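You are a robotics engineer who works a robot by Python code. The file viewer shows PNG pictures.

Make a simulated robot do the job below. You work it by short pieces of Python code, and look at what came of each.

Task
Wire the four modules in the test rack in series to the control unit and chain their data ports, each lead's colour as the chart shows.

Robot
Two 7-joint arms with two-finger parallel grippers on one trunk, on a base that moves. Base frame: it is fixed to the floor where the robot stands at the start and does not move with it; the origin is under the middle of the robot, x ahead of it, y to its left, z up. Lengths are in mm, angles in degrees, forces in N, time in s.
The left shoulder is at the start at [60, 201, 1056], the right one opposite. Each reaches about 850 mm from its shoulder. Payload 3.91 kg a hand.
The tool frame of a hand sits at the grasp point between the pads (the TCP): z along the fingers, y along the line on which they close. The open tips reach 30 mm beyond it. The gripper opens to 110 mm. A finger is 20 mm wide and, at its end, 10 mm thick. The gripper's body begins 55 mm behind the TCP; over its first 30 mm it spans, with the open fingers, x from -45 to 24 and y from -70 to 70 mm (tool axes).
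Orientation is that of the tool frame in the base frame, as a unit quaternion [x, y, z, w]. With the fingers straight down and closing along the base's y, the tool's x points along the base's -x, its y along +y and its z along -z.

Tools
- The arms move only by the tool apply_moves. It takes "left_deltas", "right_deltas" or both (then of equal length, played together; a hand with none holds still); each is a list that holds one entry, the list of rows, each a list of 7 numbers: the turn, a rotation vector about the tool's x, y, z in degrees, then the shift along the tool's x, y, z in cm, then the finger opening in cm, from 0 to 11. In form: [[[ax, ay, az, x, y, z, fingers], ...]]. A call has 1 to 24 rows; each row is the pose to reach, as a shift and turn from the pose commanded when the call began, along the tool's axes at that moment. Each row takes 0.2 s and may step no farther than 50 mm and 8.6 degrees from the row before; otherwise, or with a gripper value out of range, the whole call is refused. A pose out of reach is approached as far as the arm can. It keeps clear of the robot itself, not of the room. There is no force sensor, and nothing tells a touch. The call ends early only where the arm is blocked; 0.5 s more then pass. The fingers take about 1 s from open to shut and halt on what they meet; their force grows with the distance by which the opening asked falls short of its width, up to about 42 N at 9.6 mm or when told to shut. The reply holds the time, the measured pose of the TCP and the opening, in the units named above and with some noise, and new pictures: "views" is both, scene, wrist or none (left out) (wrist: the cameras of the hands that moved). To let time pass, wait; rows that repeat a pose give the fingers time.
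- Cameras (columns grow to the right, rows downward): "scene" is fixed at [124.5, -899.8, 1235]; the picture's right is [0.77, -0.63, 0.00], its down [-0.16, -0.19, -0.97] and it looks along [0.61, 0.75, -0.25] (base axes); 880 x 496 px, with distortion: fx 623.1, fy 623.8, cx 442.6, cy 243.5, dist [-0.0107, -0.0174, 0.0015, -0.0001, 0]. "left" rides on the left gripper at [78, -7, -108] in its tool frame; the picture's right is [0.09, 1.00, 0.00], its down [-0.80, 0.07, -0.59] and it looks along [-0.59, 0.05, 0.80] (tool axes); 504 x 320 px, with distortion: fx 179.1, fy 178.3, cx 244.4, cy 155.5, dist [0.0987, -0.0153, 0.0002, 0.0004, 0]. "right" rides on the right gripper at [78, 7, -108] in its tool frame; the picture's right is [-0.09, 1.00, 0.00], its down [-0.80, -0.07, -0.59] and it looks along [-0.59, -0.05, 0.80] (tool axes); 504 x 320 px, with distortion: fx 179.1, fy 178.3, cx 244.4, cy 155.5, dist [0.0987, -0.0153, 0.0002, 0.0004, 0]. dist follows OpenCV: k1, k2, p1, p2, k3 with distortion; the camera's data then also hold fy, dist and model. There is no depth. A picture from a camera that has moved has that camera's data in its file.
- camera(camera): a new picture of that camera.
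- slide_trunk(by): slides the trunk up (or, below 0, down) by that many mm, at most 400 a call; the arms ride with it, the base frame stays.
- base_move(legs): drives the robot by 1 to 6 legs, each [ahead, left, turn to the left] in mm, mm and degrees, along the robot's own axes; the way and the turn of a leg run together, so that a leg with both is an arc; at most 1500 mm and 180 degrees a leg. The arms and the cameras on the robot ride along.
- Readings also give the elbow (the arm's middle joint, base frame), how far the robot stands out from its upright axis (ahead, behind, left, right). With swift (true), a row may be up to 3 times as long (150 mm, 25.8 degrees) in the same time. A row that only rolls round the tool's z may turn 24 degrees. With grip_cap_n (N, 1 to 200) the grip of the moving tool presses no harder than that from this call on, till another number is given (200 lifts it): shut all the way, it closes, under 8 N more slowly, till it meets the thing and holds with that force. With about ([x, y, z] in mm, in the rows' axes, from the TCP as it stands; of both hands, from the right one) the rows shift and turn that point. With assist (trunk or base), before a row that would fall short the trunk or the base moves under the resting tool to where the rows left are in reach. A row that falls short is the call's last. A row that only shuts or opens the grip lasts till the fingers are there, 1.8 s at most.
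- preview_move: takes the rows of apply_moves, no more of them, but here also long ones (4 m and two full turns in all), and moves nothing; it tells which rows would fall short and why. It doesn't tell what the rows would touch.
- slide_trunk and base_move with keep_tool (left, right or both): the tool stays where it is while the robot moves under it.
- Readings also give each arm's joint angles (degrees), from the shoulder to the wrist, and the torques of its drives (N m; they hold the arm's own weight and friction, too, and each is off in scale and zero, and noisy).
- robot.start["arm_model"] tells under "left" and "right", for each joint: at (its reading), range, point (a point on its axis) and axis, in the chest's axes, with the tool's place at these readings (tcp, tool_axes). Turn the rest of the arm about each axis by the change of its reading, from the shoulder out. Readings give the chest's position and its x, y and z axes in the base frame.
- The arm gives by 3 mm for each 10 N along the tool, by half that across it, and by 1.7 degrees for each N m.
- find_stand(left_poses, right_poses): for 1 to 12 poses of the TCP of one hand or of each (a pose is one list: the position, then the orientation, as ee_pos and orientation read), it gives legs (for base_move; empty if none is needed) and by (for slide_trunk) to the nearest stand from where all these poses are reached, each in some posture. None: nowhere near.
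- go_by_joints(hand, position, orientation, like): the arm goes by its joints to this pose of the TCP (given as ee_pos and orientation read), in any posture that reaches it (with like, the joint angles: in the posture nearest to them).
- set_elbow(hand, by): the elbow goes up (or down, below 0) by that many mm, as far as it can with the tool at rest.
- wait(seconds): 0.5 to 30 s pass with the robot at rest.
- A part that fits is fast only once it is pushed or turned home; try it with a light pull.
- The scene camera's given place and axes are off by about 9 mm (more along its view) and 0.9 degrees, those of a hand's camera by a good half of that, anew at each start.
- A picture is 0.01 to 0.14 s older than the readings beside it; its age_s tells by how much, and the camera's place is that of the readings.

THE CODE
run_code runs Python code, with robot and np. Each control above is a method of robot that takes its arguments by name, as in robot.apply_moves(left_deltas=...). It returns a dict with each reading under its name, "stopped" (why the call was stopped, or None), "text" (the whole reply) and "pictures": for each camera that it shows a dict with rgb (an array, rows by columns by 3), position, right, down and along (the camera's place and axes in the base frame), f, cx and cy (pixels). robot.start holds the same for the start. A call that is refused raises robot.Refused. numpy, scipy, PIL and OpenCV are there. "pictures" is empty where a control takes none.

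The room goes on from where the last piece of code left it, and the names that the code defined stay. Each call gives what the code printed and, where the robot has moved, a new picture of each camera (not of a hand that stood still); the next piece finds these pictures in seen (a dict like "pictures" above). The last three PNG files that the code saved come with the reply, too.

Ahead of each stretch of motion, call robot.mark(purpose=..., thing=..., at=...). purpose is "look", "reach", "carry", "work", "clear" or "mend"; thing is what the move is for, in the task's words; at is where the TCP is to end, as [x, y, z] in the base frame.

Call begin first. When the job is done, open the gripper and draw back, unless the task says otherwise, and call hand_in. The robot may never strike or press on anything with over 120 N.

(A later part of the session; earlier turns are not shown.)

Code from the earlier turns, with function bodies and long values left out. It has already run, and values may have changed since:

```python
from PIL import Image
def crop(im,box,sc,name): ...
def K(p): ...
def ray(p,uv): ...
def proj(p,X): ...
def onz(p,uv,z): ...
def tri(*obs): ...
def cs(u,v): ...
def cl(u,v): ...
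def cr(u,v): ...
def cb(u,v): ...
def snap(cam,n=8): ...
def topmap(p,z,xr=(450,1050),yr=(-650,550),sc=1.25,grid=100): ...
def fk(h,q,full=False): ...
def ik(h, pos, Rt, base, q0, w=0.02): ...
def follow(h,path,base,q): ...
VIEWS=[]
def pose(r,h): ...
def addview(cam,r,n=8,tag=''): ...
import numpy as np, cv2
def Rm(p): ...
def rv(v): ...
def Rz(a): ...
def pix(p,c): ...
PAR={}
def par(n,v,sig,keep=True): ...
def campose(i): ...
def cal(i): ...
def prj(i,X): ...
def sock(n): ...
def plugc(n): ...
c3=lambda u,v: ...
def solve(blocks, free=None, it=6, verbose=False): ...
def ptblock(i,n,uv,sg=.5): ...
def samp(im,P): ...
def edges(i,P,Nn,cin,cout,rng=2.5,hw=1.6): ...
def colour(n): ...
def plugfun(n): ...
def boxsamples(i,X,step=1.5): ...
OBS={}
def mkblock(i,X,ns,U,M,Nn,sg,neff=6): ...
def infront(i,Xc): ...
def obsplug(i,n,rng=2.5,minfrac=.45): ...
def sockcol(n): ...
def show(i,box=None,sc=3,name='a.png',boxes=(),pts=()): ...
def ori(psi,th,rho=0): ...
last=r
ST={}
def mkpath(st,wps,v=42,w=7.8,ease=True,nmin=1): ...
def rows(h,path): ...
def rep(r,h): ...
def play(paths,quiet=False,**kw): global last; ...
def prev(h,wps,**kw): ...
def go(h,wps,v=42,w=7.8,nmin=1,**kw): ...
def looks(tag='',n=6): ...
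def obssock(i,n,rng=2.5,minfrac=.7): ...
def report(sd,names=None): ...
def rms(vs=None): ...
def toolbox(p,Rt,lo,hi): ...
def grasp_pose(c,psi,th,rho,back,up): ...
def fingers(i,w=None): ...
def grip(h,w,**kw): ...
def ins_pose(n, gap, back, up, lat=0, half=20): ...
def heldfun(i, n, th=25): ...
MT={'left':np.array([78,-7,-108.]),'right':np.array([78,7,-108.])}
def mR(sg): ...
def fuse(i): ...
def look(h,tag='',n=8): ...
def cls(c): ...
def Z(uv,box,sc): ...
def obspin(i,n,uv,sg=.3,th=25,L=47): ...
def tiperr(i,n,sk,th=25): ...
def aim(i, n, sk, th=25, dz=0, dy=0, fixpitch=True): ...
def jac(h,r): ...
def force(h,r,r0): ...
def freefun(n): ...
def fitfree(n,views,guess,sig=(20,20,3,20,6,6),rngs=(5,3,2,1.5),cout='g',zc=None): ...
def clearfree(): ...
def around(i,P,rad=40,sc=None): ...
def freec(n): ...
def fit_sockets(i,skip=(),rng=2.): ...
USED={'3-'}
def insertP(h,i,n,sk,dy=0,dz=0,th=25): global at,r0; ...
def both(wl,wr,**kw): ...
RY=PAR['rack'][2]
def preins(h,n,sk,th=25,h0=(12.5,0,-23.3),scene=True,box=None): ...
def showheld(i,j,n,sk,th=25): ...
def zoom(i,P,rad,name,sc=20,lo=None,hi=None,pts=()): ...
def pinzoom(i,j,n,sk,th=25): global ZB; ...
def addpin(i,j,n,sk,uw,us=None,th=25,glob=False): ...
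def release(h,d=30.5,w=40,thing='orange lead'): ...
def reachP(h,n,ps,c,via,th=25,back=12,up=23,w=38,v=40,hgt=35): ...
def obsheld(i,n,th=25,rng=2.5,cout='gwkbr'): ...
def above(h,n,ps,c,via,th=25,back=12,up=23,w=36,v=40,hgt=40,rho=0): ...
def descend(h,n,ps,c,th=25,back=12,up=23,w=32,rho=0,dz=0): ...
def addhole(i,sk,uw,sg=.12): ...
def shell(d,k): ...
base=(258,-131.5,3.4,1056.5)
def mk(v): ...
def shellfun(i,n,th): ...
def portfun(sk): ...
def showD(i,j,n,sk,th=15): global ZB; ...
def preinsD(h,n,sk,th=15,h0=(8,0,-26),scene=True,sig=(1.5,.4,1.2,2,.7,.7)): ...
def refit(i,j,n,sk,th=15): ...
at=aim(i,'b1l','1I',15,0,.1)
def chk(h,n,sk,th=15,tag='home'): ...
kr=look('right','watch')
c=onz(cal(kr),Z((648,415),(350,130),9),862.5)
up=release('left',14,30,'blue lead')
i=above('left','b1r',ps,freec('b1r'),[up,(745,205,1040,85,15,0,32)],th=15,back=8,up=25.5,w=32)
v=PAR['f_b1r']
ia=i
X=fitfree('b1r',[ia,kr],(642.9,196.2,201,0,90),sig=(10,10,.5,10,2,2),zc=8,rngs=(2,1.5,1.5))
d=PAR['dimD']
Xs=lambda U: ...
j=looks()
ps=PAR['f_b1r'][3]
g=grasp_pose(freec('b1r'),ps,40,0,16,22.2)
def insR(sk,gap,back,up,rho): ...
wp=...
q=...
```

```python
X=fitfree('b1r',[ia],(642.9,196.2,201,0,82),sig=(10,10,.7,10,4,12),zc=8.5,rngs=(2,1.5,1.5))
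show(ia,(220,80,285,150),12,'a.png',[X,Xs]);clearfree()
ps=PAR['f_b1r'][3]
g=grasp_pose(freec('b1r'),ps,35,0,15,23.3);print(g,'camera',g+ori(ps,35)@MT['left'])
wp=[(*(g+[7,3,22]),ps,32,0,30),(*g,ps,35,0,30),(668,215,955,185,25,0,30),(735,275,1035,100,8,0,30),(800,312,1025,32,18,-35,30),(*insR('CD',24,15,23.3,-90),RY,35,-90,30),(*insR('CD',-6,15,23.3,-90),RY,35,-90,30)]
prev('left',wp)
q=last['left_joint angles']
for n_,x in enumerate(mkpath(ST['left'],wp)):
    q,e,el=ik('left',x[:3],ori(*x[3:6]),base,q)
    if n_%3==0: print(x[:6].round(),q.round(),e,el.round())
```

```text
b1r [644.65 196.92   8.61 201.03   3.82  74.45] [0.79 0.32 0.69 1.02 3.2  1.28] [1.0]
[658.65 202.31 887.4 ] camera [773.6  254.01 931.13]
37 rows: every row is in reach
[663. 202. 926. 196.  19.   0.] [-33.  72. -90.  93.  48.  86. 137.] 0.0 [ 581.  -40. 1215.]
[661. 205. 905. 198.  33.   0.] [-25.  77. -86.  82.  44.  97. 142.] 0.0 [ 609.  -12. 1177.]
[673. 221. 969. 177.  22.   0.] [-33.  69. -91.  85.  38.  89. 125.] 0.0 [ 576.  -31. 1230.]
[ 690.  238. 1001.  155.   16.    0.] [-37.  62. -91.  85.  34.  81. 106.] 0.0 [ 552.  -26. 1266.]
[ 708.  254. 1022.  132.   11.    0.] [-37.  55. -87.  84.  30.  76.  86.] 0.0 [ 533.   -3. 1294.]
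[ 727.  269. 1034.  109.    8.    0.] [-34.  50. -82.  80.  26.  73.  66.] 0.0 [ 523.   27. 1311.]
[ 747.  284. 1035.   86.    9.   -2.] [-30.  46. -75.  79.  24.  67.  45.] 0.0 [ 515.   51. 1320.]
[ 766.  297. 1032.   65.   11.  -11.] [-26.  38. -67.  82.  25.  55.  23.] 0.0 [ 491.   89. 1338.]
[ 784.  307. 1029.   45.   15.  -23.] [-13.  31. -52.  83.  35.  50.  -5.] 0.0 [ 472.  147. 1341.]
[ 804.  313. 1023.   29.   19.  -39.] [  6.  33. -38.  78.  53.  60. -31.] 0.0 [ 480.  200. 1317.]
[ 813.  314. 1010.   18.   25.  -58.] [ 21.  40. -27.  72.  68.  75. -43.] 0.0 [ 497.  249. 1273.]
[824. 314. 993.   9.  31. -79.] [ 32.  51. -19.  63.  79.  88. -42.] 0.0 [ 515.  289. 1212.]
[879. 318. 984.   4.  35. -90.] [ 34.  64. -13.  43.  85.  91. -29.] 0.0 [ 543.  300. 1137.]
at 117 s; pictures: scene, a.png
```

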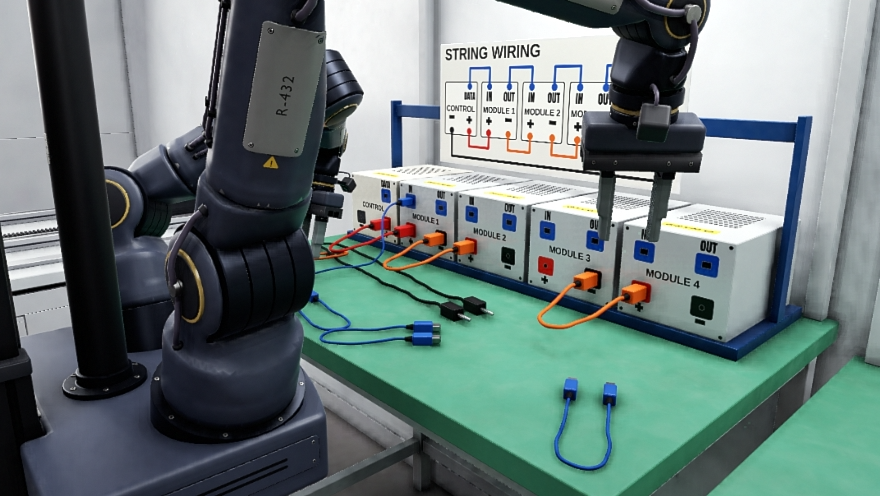

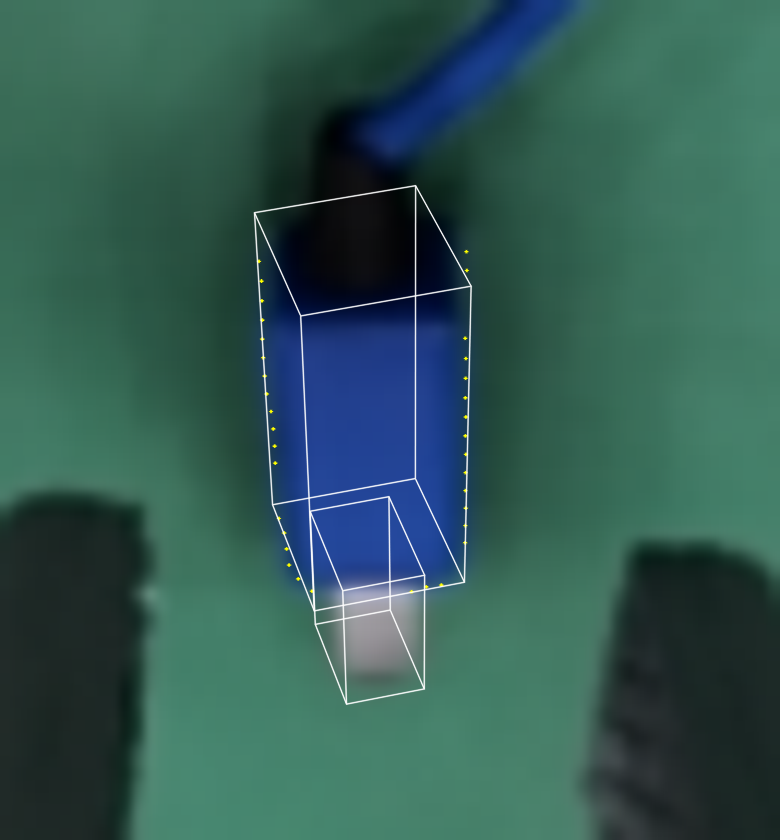

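```python
c=np.array([643.6,196.4,PAR['table'][0]+8]);ps=201.3
g=grasp_pose(c,ps,35,0,15,23.3)+[.3,-.5,-.7]
go('left',[(*(g+[7,3,20]),ps,32,0,30),(*g,ps,35,0,30)],v=16,w=5)
i=look('left','at b1r');show(i,(205,85,300,185),8,'a.png',fingers(i))
grip('left',0)
i=look('left','grasp b1r');show(i,(205,85,300,185),8,'b.png')
```

```text
left t 119.0 pos [656.6 201.  886.9] err [-1.28 -0.35  0.8 ] rot [ 0.32 -0.02 -0.02] w 30.5 q [-23.1, 77.6, -84.0, 82.4, 44.9, 97.1, 144.8] tq [-6.3, -15.88, -5.52, -2.3, -0.29, 0.51, 0.04] stop None
left t 119.8 pos [656.9 201.2 886.5] err [-0.98 -0.15  0.4 ] rot [ 0.28 -0.03 -0.13] w 14.6 q [-23.1, 77.6, -84.0, 82.3, 44.9, 97.1, 144.9] tq [-6.04, -15.3, -5.41, -2.05, -0.34, 0.52, 0.04] stop None
at 120 s; pictures: scene, left, a.png, b.png
```

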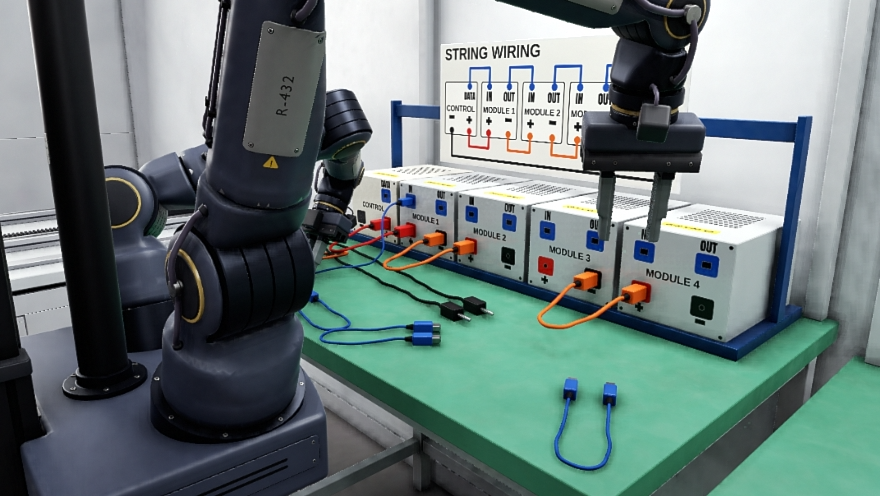

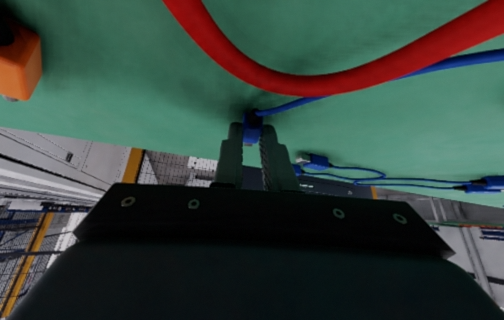

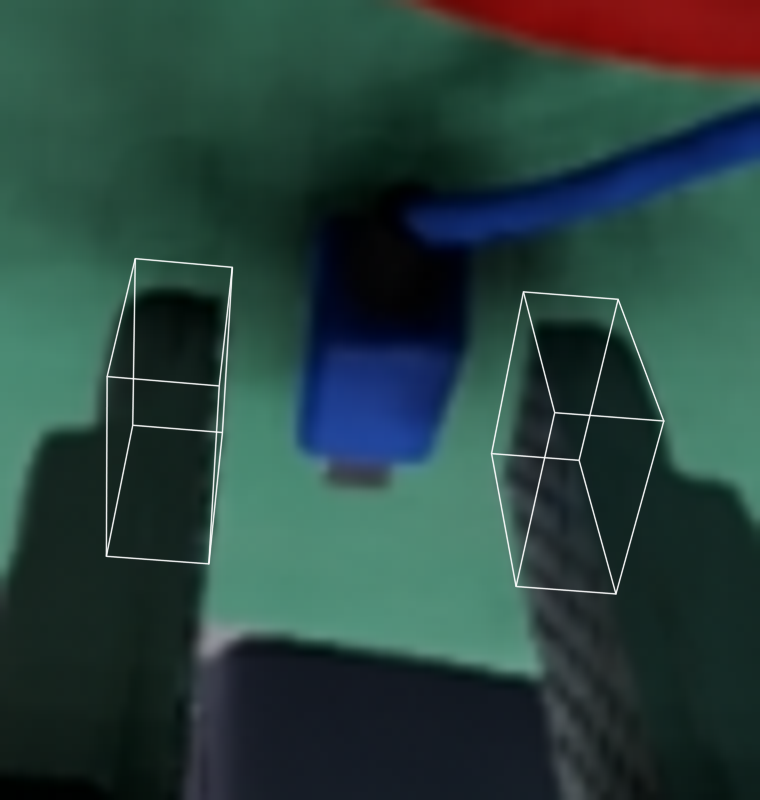

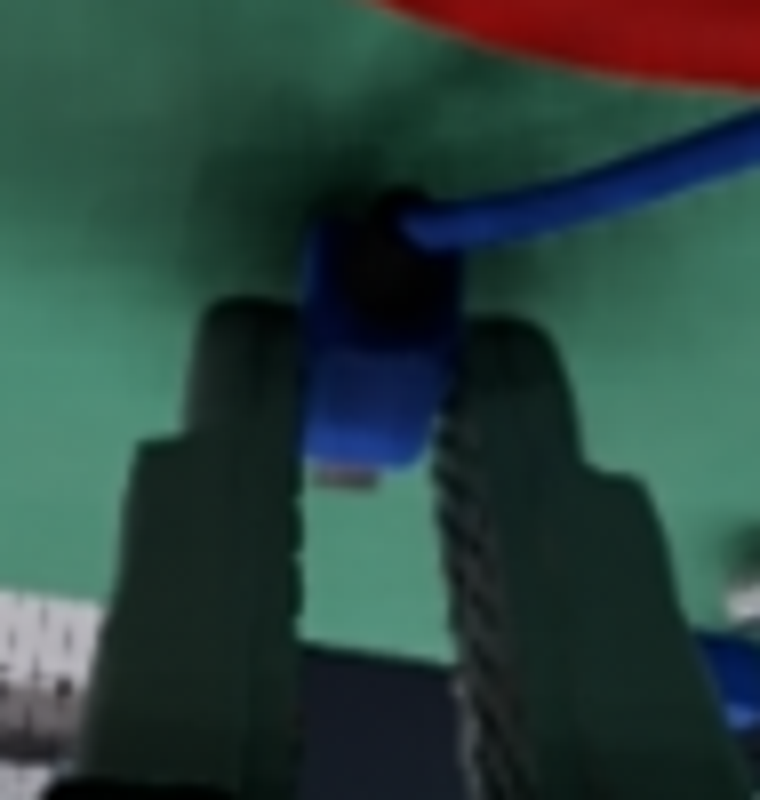

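```python
robot.mark(purpose='carry',thing='blue lead',at=[float(x) for x in insR('CD',0,15,23.3,-90)])
go('left',[(664,210,950,190,27,0,0),(735,272,1035,100,8,0,0),(800,312,1025,32,18,-35,0),(*insR('CD',25,15,23.3,-90),RY,35,-90,0)],v=38,w=7.2)
i=look('left','pre CD',12);j=looks(n=12);VIEWS[j]['hand']=i;print(i,j,fit_sockets(i,USED|{'CD'},3))
par('h_b1r',[15,0,-23.3,0,0,90],(1.5,.4,1.2,3,.7,.7),keep=False)
show(i,(200,90,310,190),8,'a.png',[heldfun(i,'b1r',35)[0]],[sock('CD')]);showD(i,j,'b1r','CD',35)
```

```text
left t 128.6 pos [848.6 315.7 985.3] err [ 0.99 -0.28  1.6 ] rot [ 0.18 -0.02  0.09] w 14.6 q [36.1, 57.9, -11.2, 54.4, 82.1, 91.5, -35.2] tq [-5.63, -20.83, 1.64, -4.96, 0.85, 0.65, 0.04] stop None
72 73 ['1O']
at 129 s; pictures: scene, left, a.png, b.png, c.png
```

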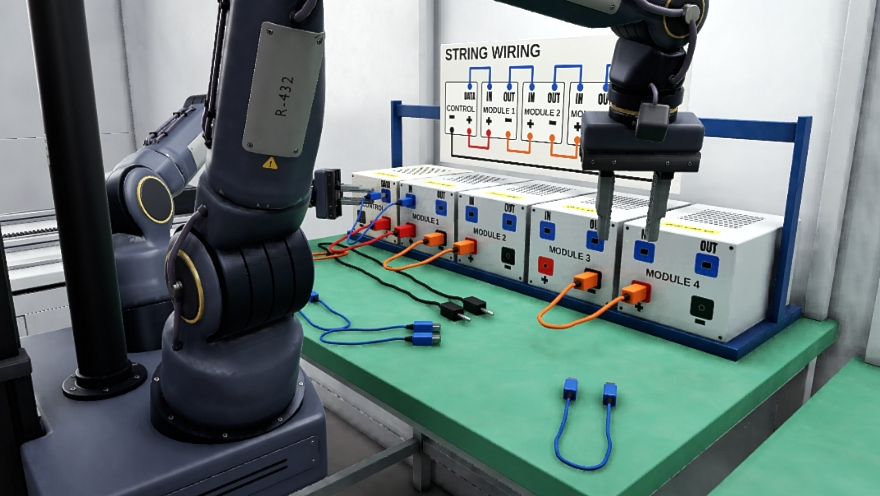

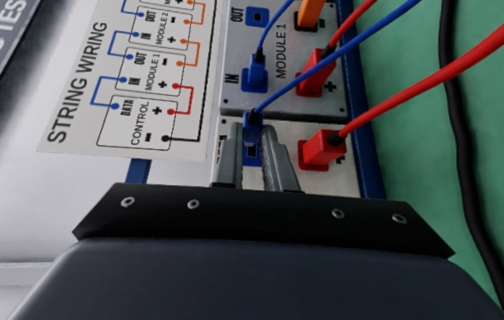

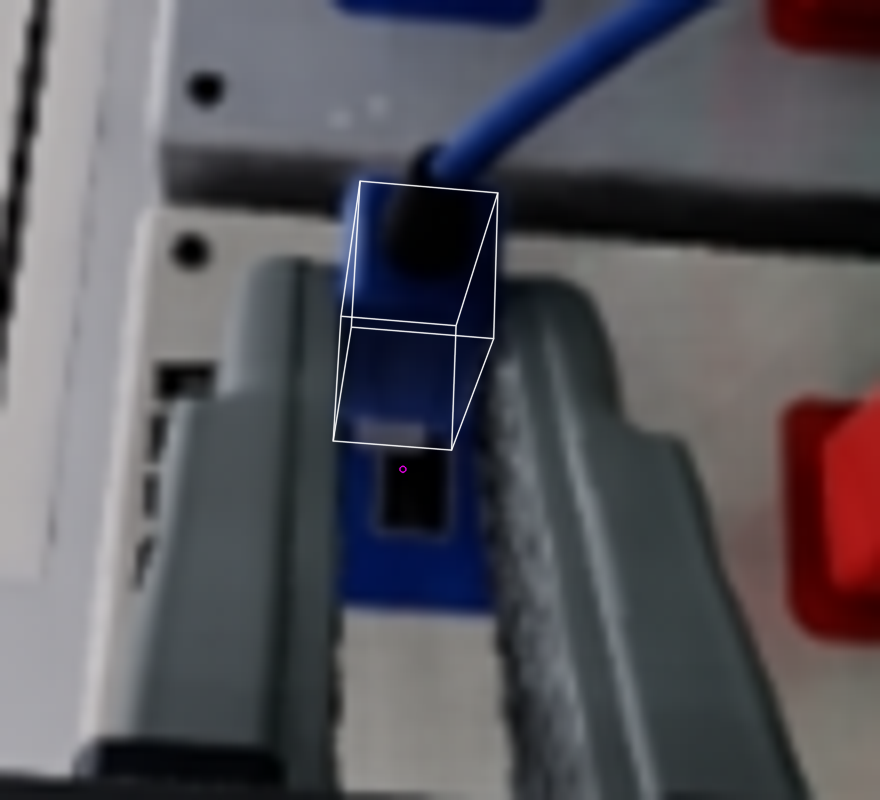

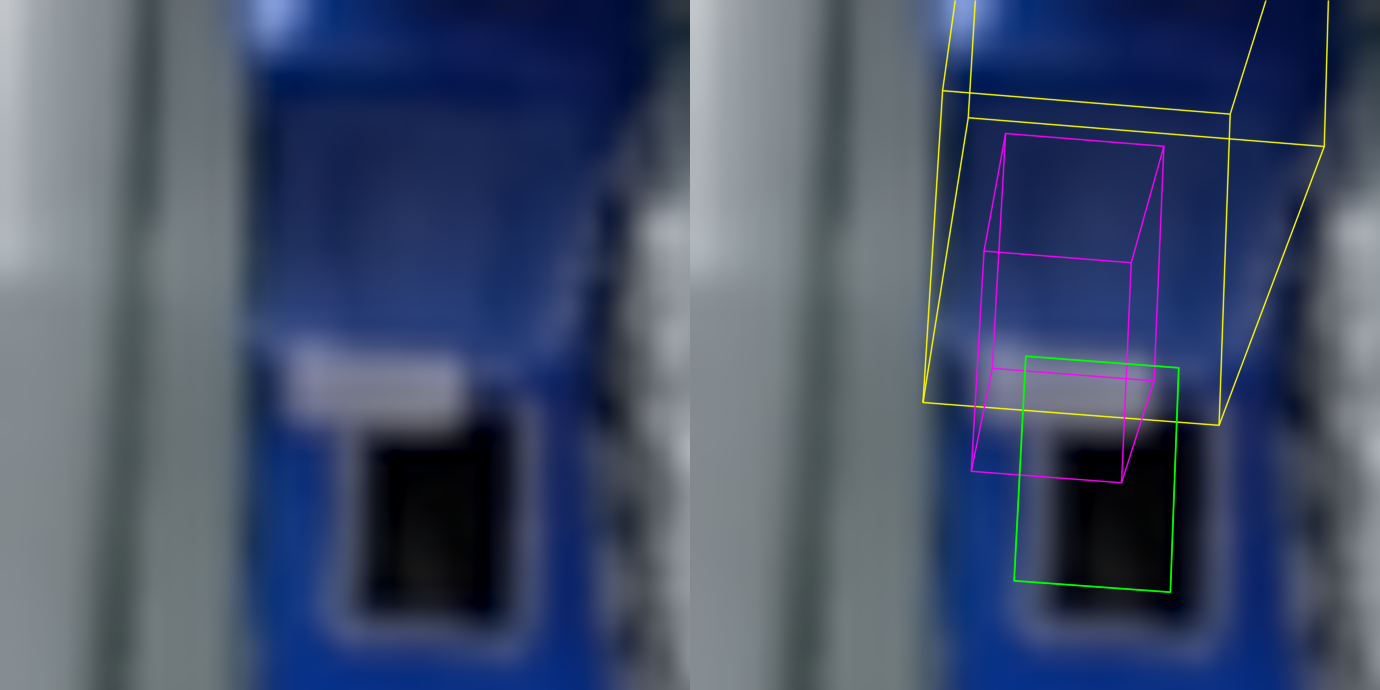

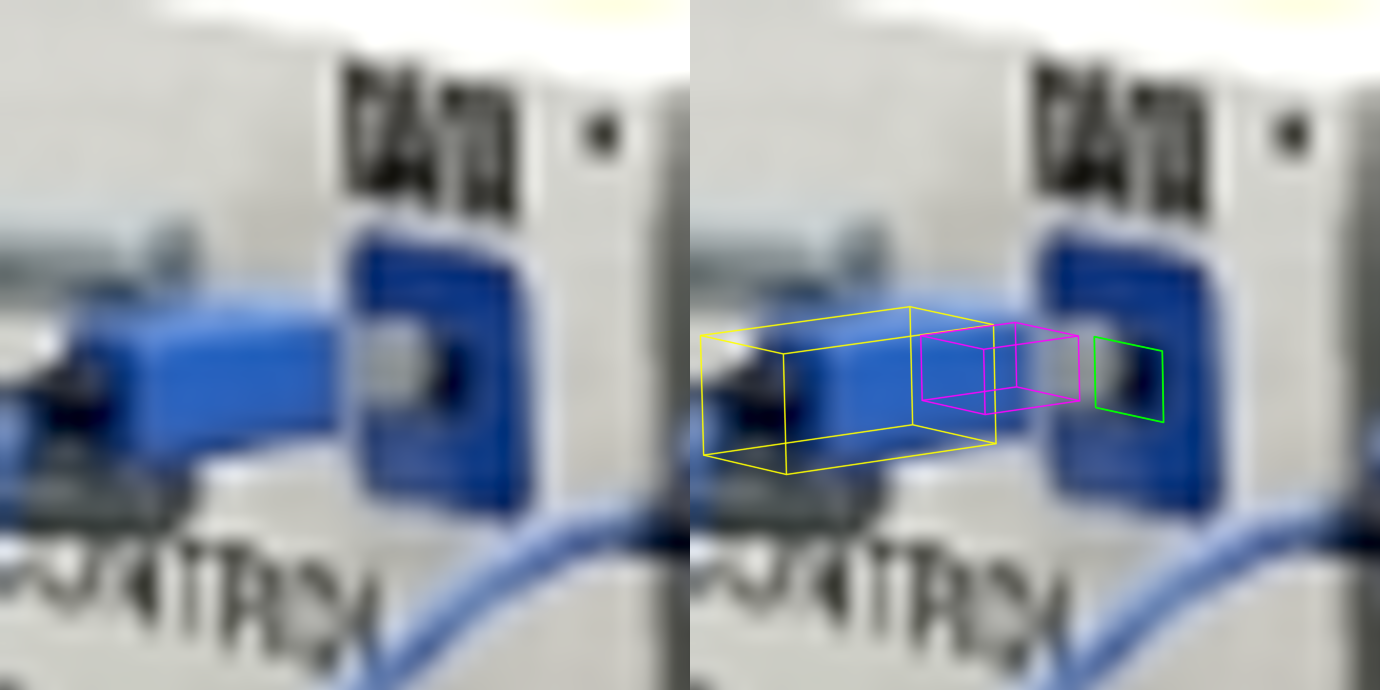

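```python
iq,jq=i,j
def tile(items,name,sc=12,rad=20):
    out=[]
    for k,P in items:
        box,I=zoom(k,P,rad,None,sc=sc,lo=0,hi=np.percentile(VIEWS[k]['f32'],90)*1.1);out.append(I[:2*rad*sc,:2*rad*sc])
    H=max(o.shape[0] for o in out);out=[np.pad(o,((0,H-o.shape[0]),(0,0),(0,0))) for o in out]
    Image.fromarray(np.hstack(out)).save(name)
tile([(56,plugc('b1r')),(57,plugc('b1r')),(3,plugc('b1r'))],'a.png')
tile([(56,plugc('b2f')),(57,plugc('b2f')),(57,plugc('b2n'))],'b.png',sc=6,rad=40)
tile([(iq,sock('1I')-[20,0,0]),(iq,heldfun(iq,'b1r',35)[0](np.zeros((1,3)))[0])],'c.png',sc=14,rad=26)
```

```text
at 129 s; pictures: a.png, b.png, c.png
```

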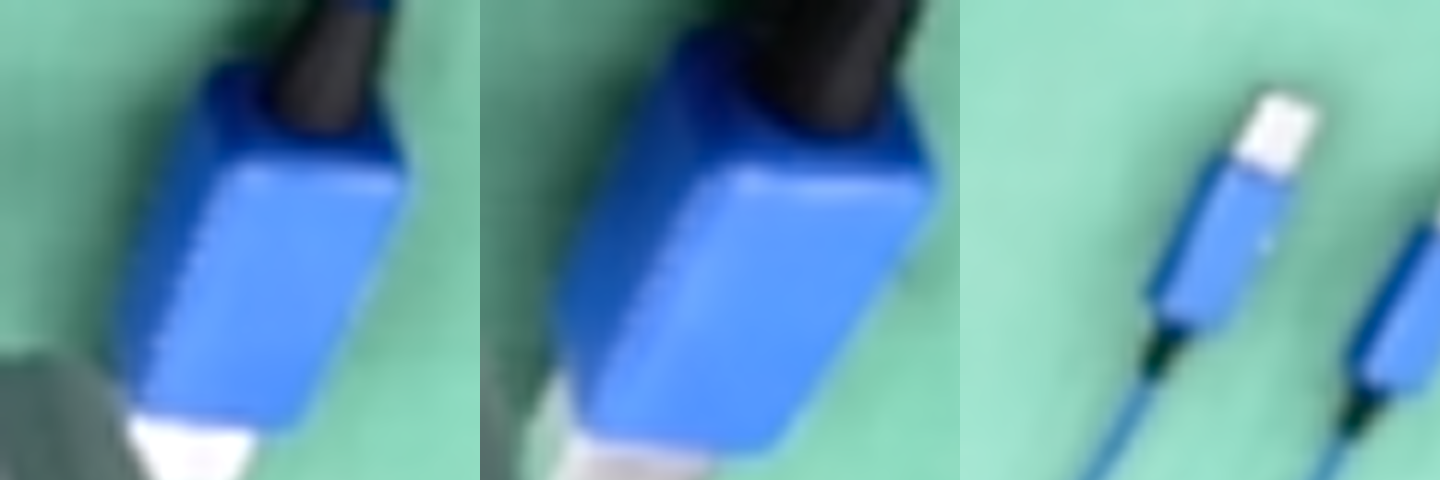

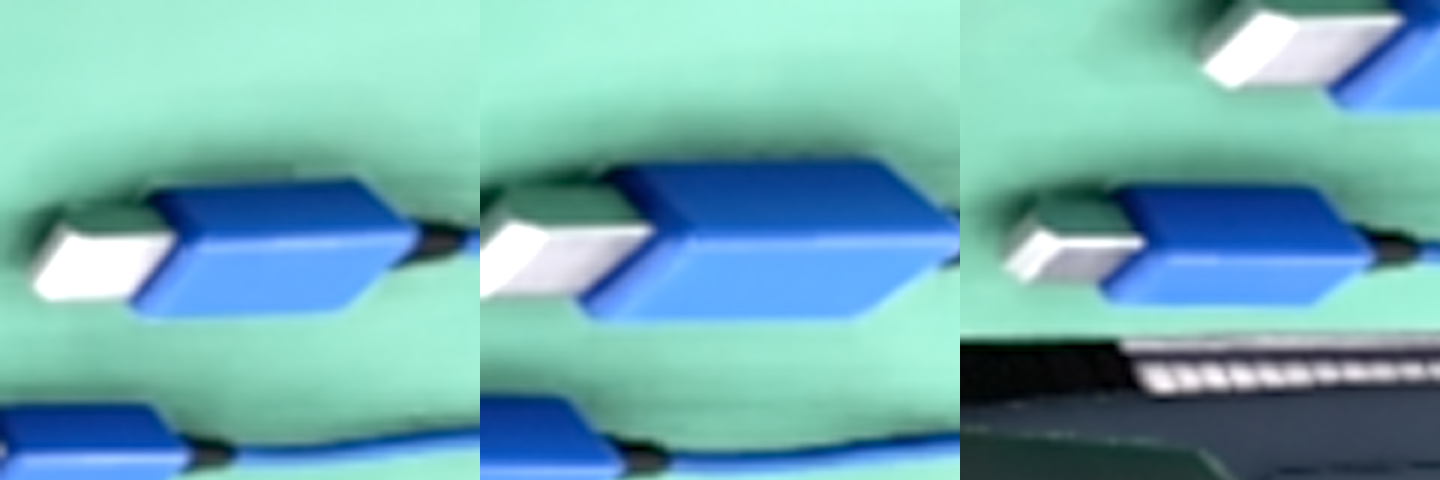

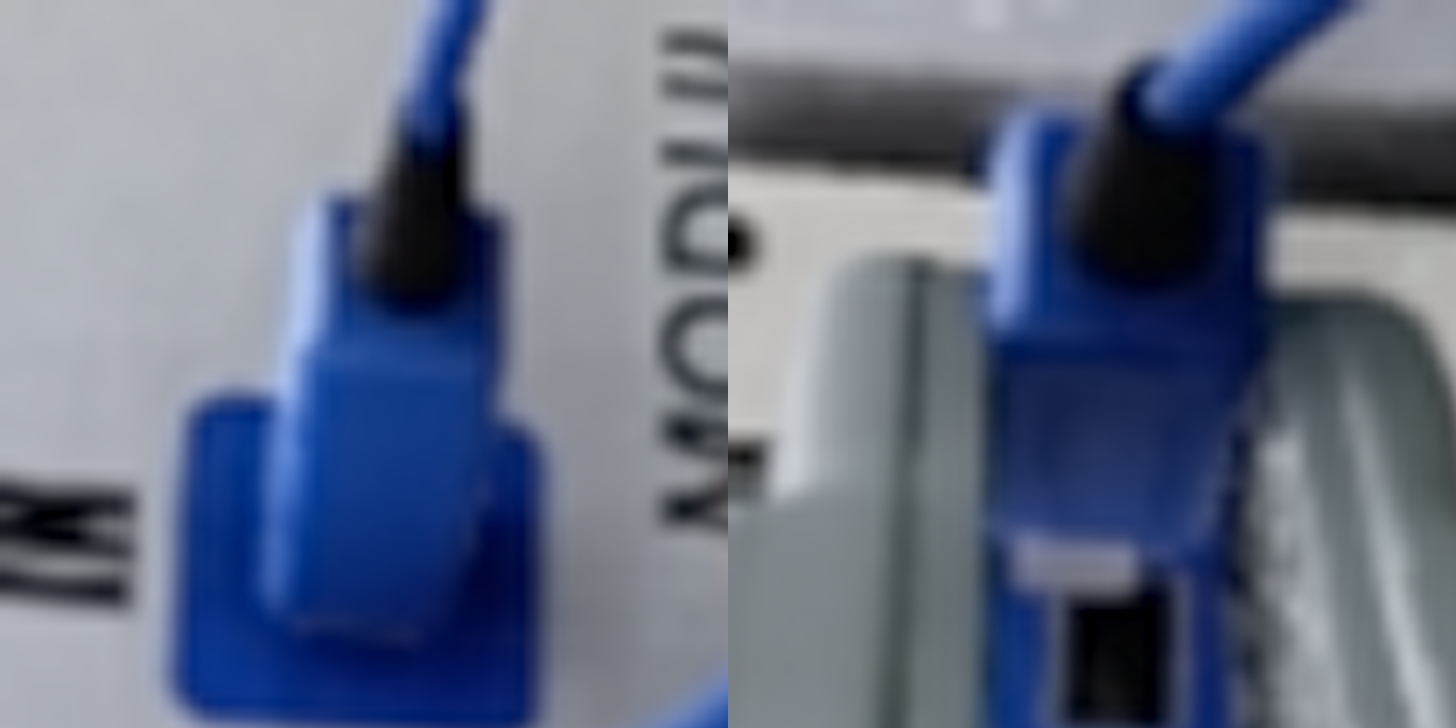

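```python
def seatfun(sk):
    dn='dimP' if sk[1] in '+-' else 'dimD'
    return (lambda U:sock(sk)+((U-[.5,0,0])*PAR[dn])@Rz(PAR['rack'][2]).T),['rack','sock','table','s'+sk,dn]
def obsline(i,key,X,ns,U0,U1,uv,sg=.15):
    # image point uv lies on the projected line U0-U1
    U=np.array([U0,U1],float);uv=np.array(uv,float)
    def f():
        a,b=prj(i,X(U));d=(b-a)/np.linalg.norm(b-a);return np.array([(d[0]*(uv-a)[1]-d[1]*(uv-a)[0])/sg])
    OBS[(i,key)]=(f,list(dict.fromkeys(ns+['cam_'+VIEWS[i]['cam'],'v%d'%i])),3.,1.)
def obspt(i,key,X,ns,U0,uv,sg=.15):
    U=np.array([U0],float);OBS[(i,key)]=(lambda:(prj(i,X(U))[0]-uv)/sg,list(dict.fromkeys(ns+['cam_'+VIEWS[i]['cam'],'v%d'%i])),3.,1.)
SN=lambda sk:['rack','sock','table','s'+sk]
i,j=iq,jq;bw,bs=ZB
PF=portfun('CD')
obspt(i,'portfar',PF,SN('CD'),(0,.5,0),Z((430,624),bw,20),np.array([.12,.2]))
X,ns=heldfun(i,'b1r',35);Xs=shellfun(i,'b1r',35)
par('h_b1r',[15,0,-23.3,0,0,90],(2,.5,2,2,.8,.7),keep=False)
# plug frame rolled by 90: its +y face is the one toward the hand camera
obspt(i,'shellend',Xs,ns,(.42,.5,0),Z((372,430),bw,20),np.array([.15,.25]))
obsline(i,'front',X,ns,(.5,.5,-.5),(.5,.5,.5),Z((380,354),bw,20),.3)
obsline(i,'rear',X,ns,(-.5,-.5,-.5),(-.5,-.5,.5),Z((375,179),(200,90),8),.3)
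obspt(i,'relief',X,ns,(-.5,0,0),Z((431,247),(200,90),8),np.array([.5,.7]))
Xj,nsj=heldfun(j,'b1r',35);Xsj=shellfun(j,'b1r',35)
obsline(j,'shellend',Xsj,nsj,(.45,-.5,-.5),(.45,-.5,.5),Z((432,370),bs,20),.4)
obsline(j,'front',Xj,nsj,(.5,-.5,-.5),(.5,-.5,.5),Z((340,380),bs,20),.4)
obsline(j,'rearedge',Xj,nsj,(-.5,-.5,-.5),(-.5,-.5,.5),Z((140,410),bs,20),.5)
obspt(j,'shellmid',Xsj,nsj,(0,0,0),Z((385,362),bs,20),np.array([3,.3]))
obssock(i,'1O',4,.5)
par('dimD',[30,15.6,15.2],[.6,.3,.3])
for it in range(2):
    sd=solve(list(OBS.values()),it=3)
    obssock(i,'1O',2,.5);obsheld(j,'b1r',35,1.5,cout='w')
report(sd,['cam_left','cam_right','rack','table','dimD','h_b1r','v%d'%i]);rms([i,j]);TIPD=28/PAR['dimD'][0]
tiperr(i,'b1r','CD',35)
show(i,(225,50,360,190),6.5,'a.png',[heldfun(i,'b1r',35)[0]]+[seatfun(k)[0] for k in('1I','C+','1+')],[sock('CD')]);showD(i,j,'b1r','CD',35)
```

```text
cam_left [-5.64  1.61  2.45  0.02 -0.15  0.13] [0.19 0.34 0.31 0.05 0.04 0.02]
cam_right [-0.11  2.1   1.19  0.03  0.5  -0.14] [0.25 0.38 0.28 0.05 0.03 0.03]
table [853.83] [0.37]
rack [928.57 -31.87   4.19] [0.24 0.19 0.03]
dimD [29.   15.78 14.03] [0.15 0.11 0.12]
v72 [-0.22 -1.19  1.82 -0.   -0.02 -0.02] [0.38 0.4  0.36 0.04 0.06 0.06]
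h_b1r [ 16.7    0.5  -26.93  -1.77   0.17  89.85] [0.59 0.23 0.4  0.6  0.43 0.67]
{(72, 'portfar'): 0.6, (72, 'shellend'): 0.4, (72, 'front'): 3.5, (72, 'rear'): 1.3, (72, 'relief'): 0.7, (73, 'shellend'): 0.8, (73, 'front'): 0.4, (73, 'rearedge'): 1.0, (73, 'shellmid'): 0.5, (73, 'hb1r'): 3.9, (72, '1O'): 0.5}
tip [-9.9  -5.99  4.29] front [-23.39  -5.58   4.31] yaw -1.77 pitch -0.1
at 129 s; pictures: a.png, b.png, c.png
```

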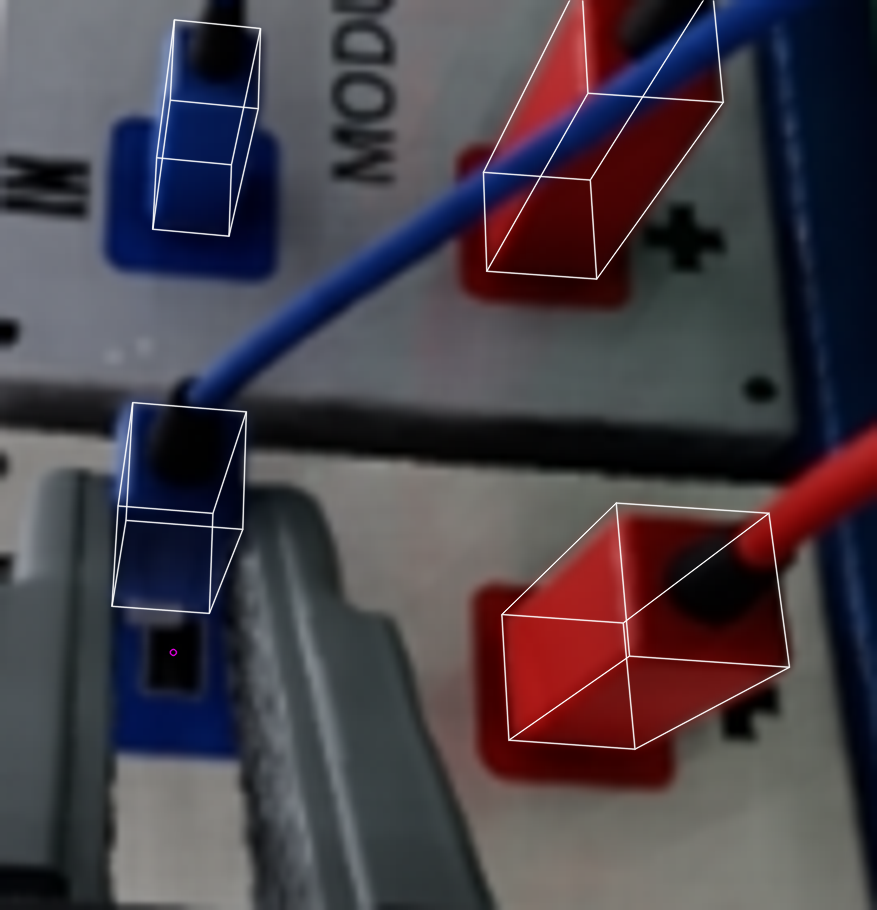

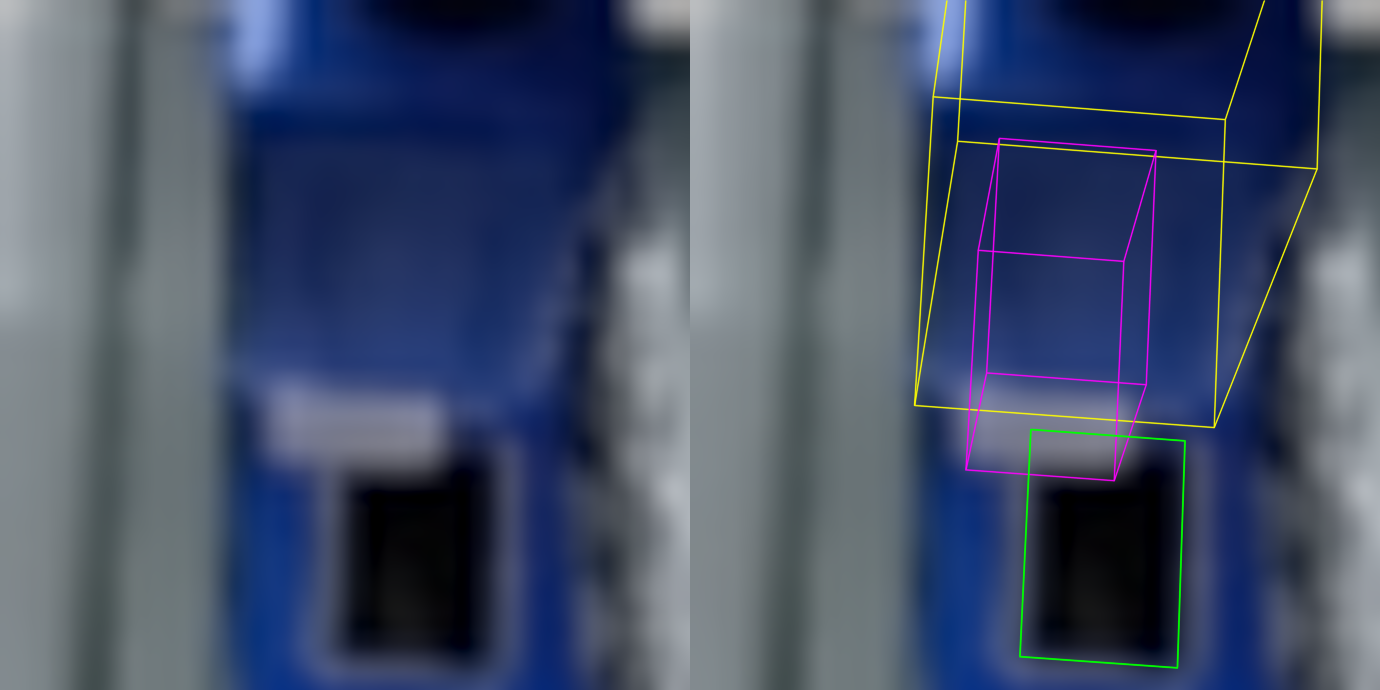

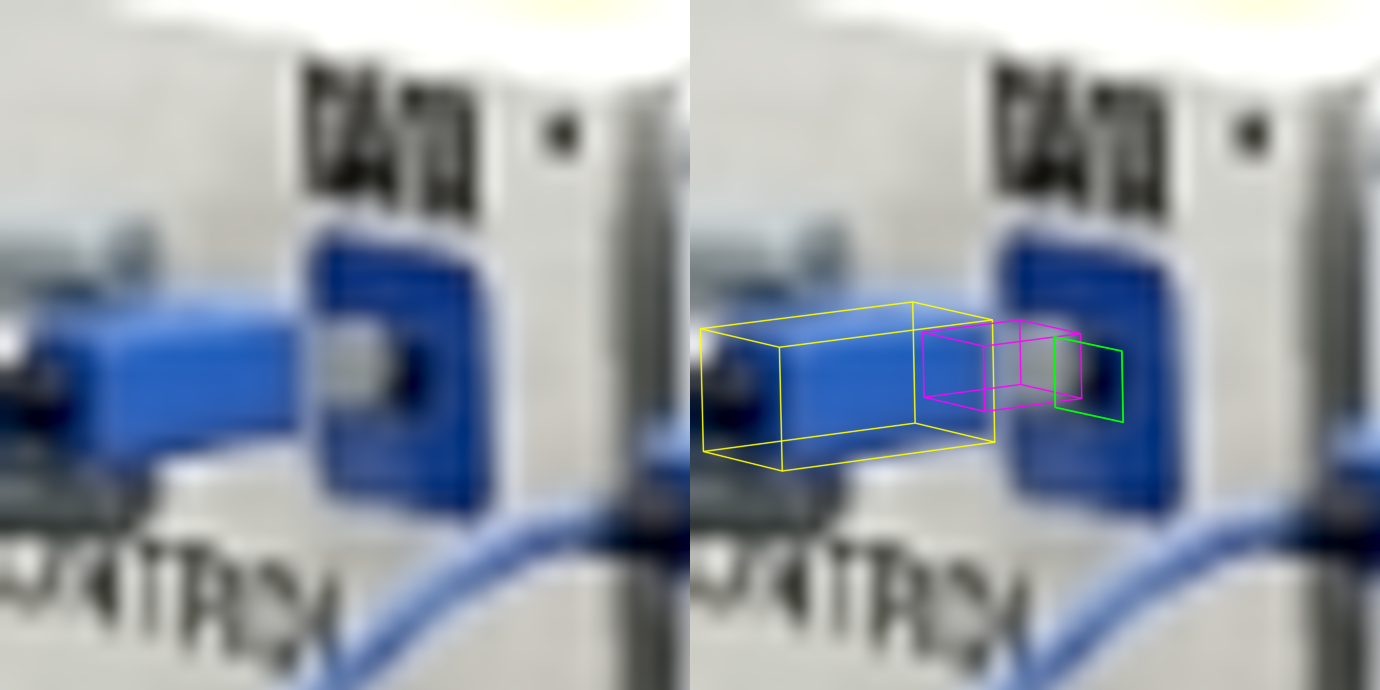

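```python
at=aim(iq,'b1r','CD',35,0,0,fixpitch=False);r0=last
robot.mark(purpose='work',thing='blue lead',at=[float(x) for x in at(13)[:3]])
play({'left':[(ST['left']+at(-8))/2,at(-6),at(-2.5)]})
i=look('left','near CD',12);j=looks(n=12);VIEWS[j]['hand']=i;print(i,j,fit_sockets(i,USED|{'CD'},3),PAR['v%d'%i]);tiperr(i,'b1r','CD',35)
showD(i,j,'b1r','CD',35);show(i,(225,50,360,190),6.5,'a.png',[heldfun(i,'b1r',35)[0]]+[seatfun(k)[0] for k in('1I','C+','1+')],[sock('CD')])
```

```text
tip [-9.9  -5.99  4.29] front [-23.39  -5.58   4.31] yaw -1.77 pitch -0.1
left t 129.6 pos [854.  321.  981.3] err [ 0.18 -0.05  1.88] rot [ 0.1   0.21 -0.22] w 14.6 q [36.4, 58.9, -11.0, 53.1, 82.8, 90.3, -34.9] tq [-5.83, -20.98, 1.75, -4.72, 0.96, 0.59, 0.02] stop None
74 75 [] [0. 0. 0. 0. 0. 0.]
tip [-3.43  1.97 -2.34] front [-16.93   2.03  -2.26] yaw -0.25 pitch -0.31
at 130 s; pictures: scene, left, b.png, c.png, a.png
```

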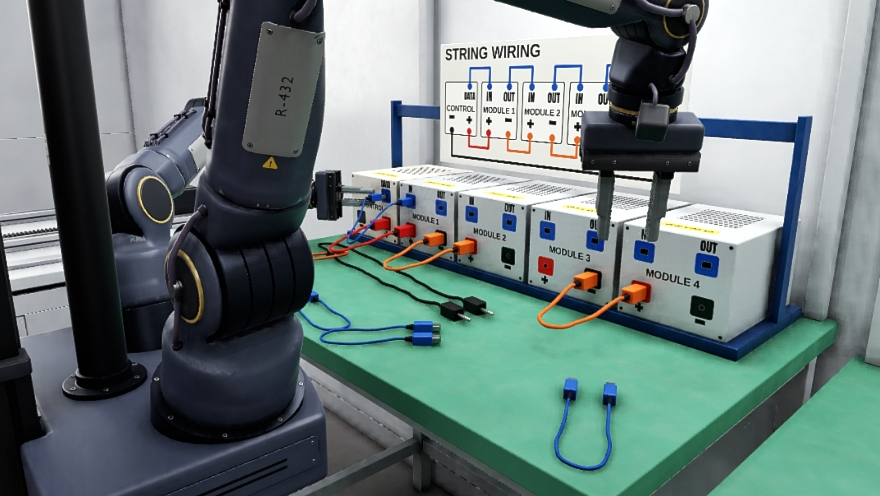

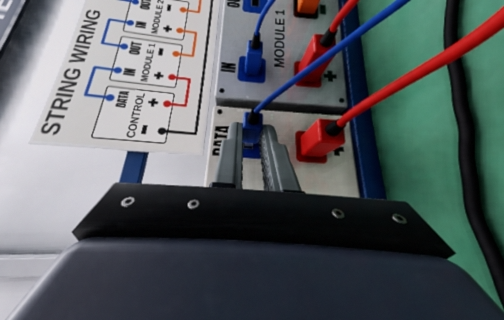

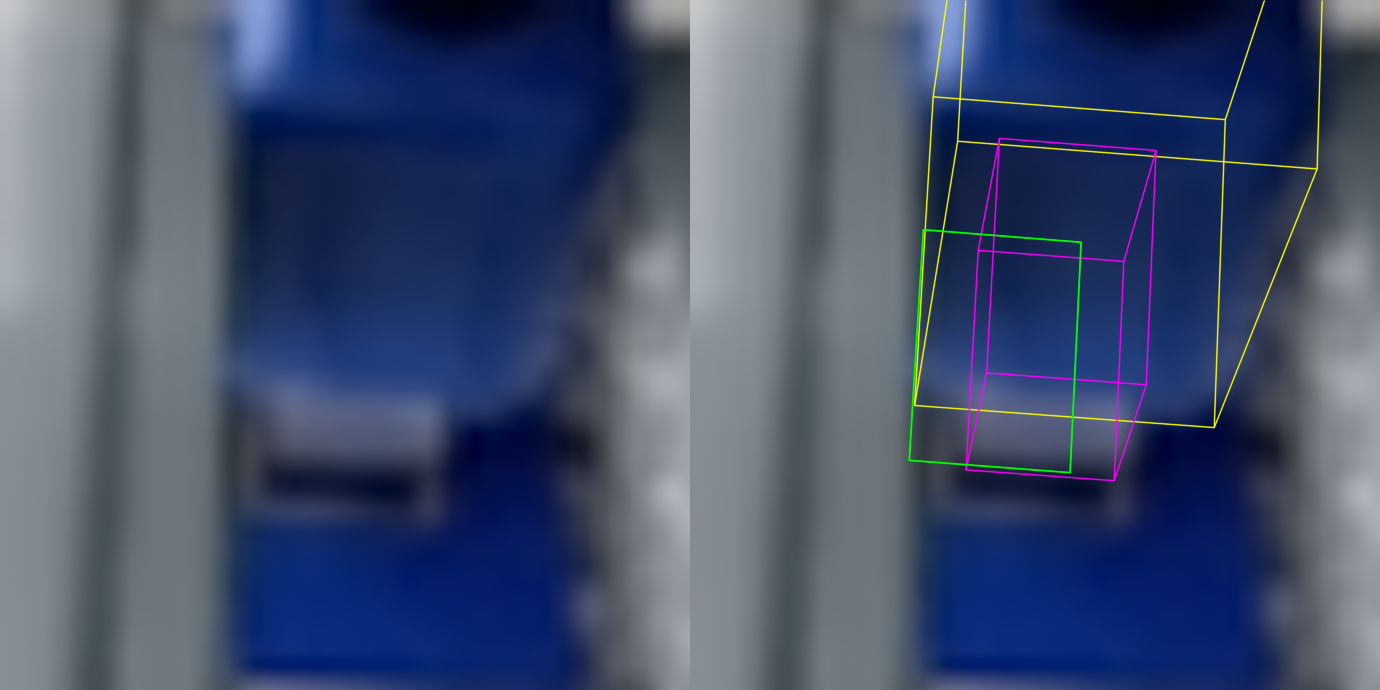

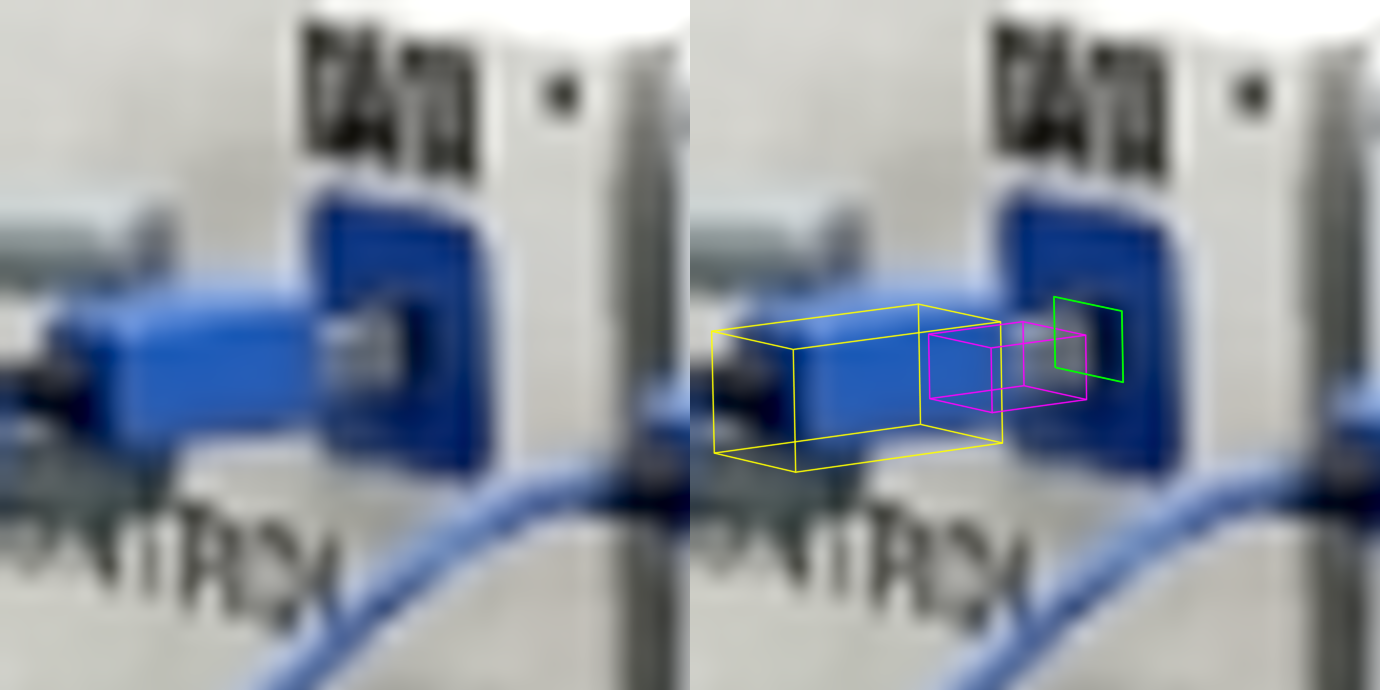

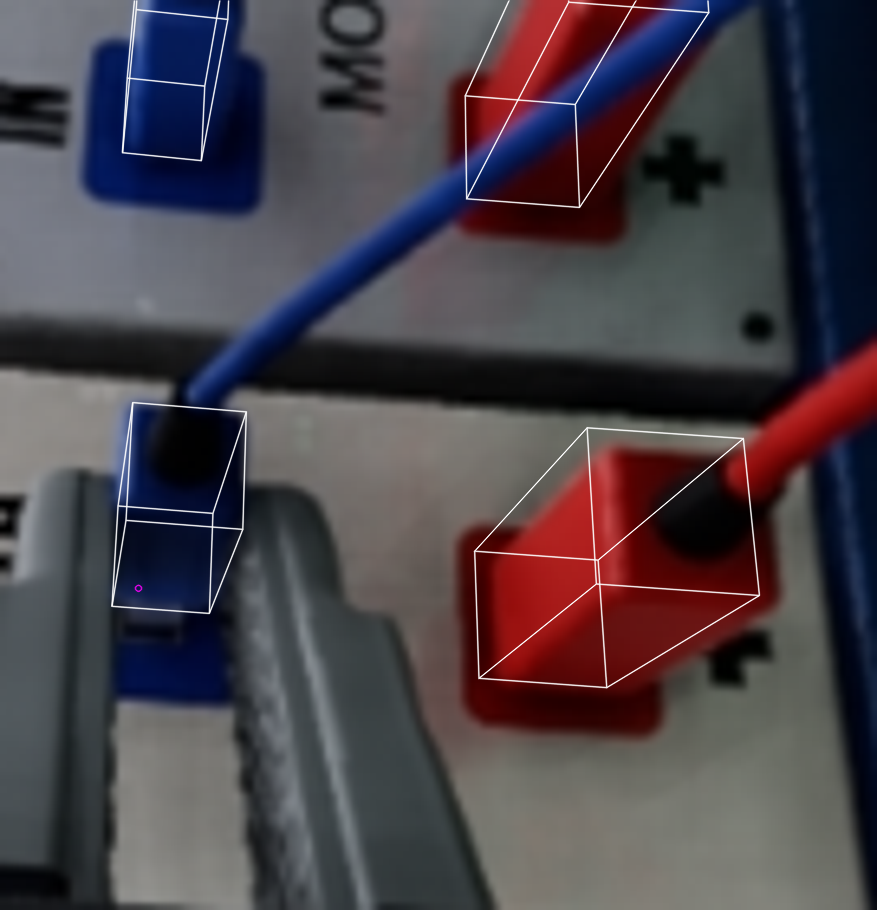

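```python
at=aim(iq,'b1r','CD',35,.2,0,fixpitch=False)
play({'left':[at(1),at(4)]});F=force('left',last,r0);print('F',F)
if F[0]<4:
    play({'left':[at(9),at(14),at(18.5)]});print('F',force('left',last,r0))
    i=look('left','home CD',12);j=looks(n=12);VIEWS[j]['hand']=i;PAR['v%d'%i][:]=PAR['v%d'%iq]
    tiperr(i,'b1r','CD',35);showD(i,j,'b1r','CD',35);show(i,(225,50,360,190),6.5,'a.png',[heldfun(i,'b1r',35)[0]]+[seatfun(k)[0] for k in('1I','C+','1+')],[sock('CD')])
```

```text
tip [-9.9  -5.99  4.29] front [-23.39  -5.58   4.31] yaw -1.77 pitch -0.1
left t 130.3 pos [861.2 320.7 980.1] err [ 0.9  -0.83  0.48] rot [ 0.02  0.18 -0.4 ] w 14.6 q [36.2, 59.9, -10.8, 51.0, 82.9, 90.1, -33.6] tq [-6.71, -20.84, 1.99, -5.23, 1.07, 0.21, 0.06] stop None
F [ 3.36 -0.55 -0.25]
left t 131.3 pos [869.2 323.  979.9] err [-5.56  0.41  0.28] rot [ 0.12  0.13 -1.32] w 14.6 q [36.1, 62.5, -10.5, 45.7, 82.6, 90.5, -30.8] tq [-7.85, -21.0, 3.04, -7.08, 2.15, -1.8, 0.11] stop None
F [15.49  1.67 -0.47]
tip [11.89 -0.23 -0.92] front [-1.61  0.08 -0.88] yaw -1.34 pitch -0.17
at 131 s; pictures: scene, left, b.png, c.png, a.png
```

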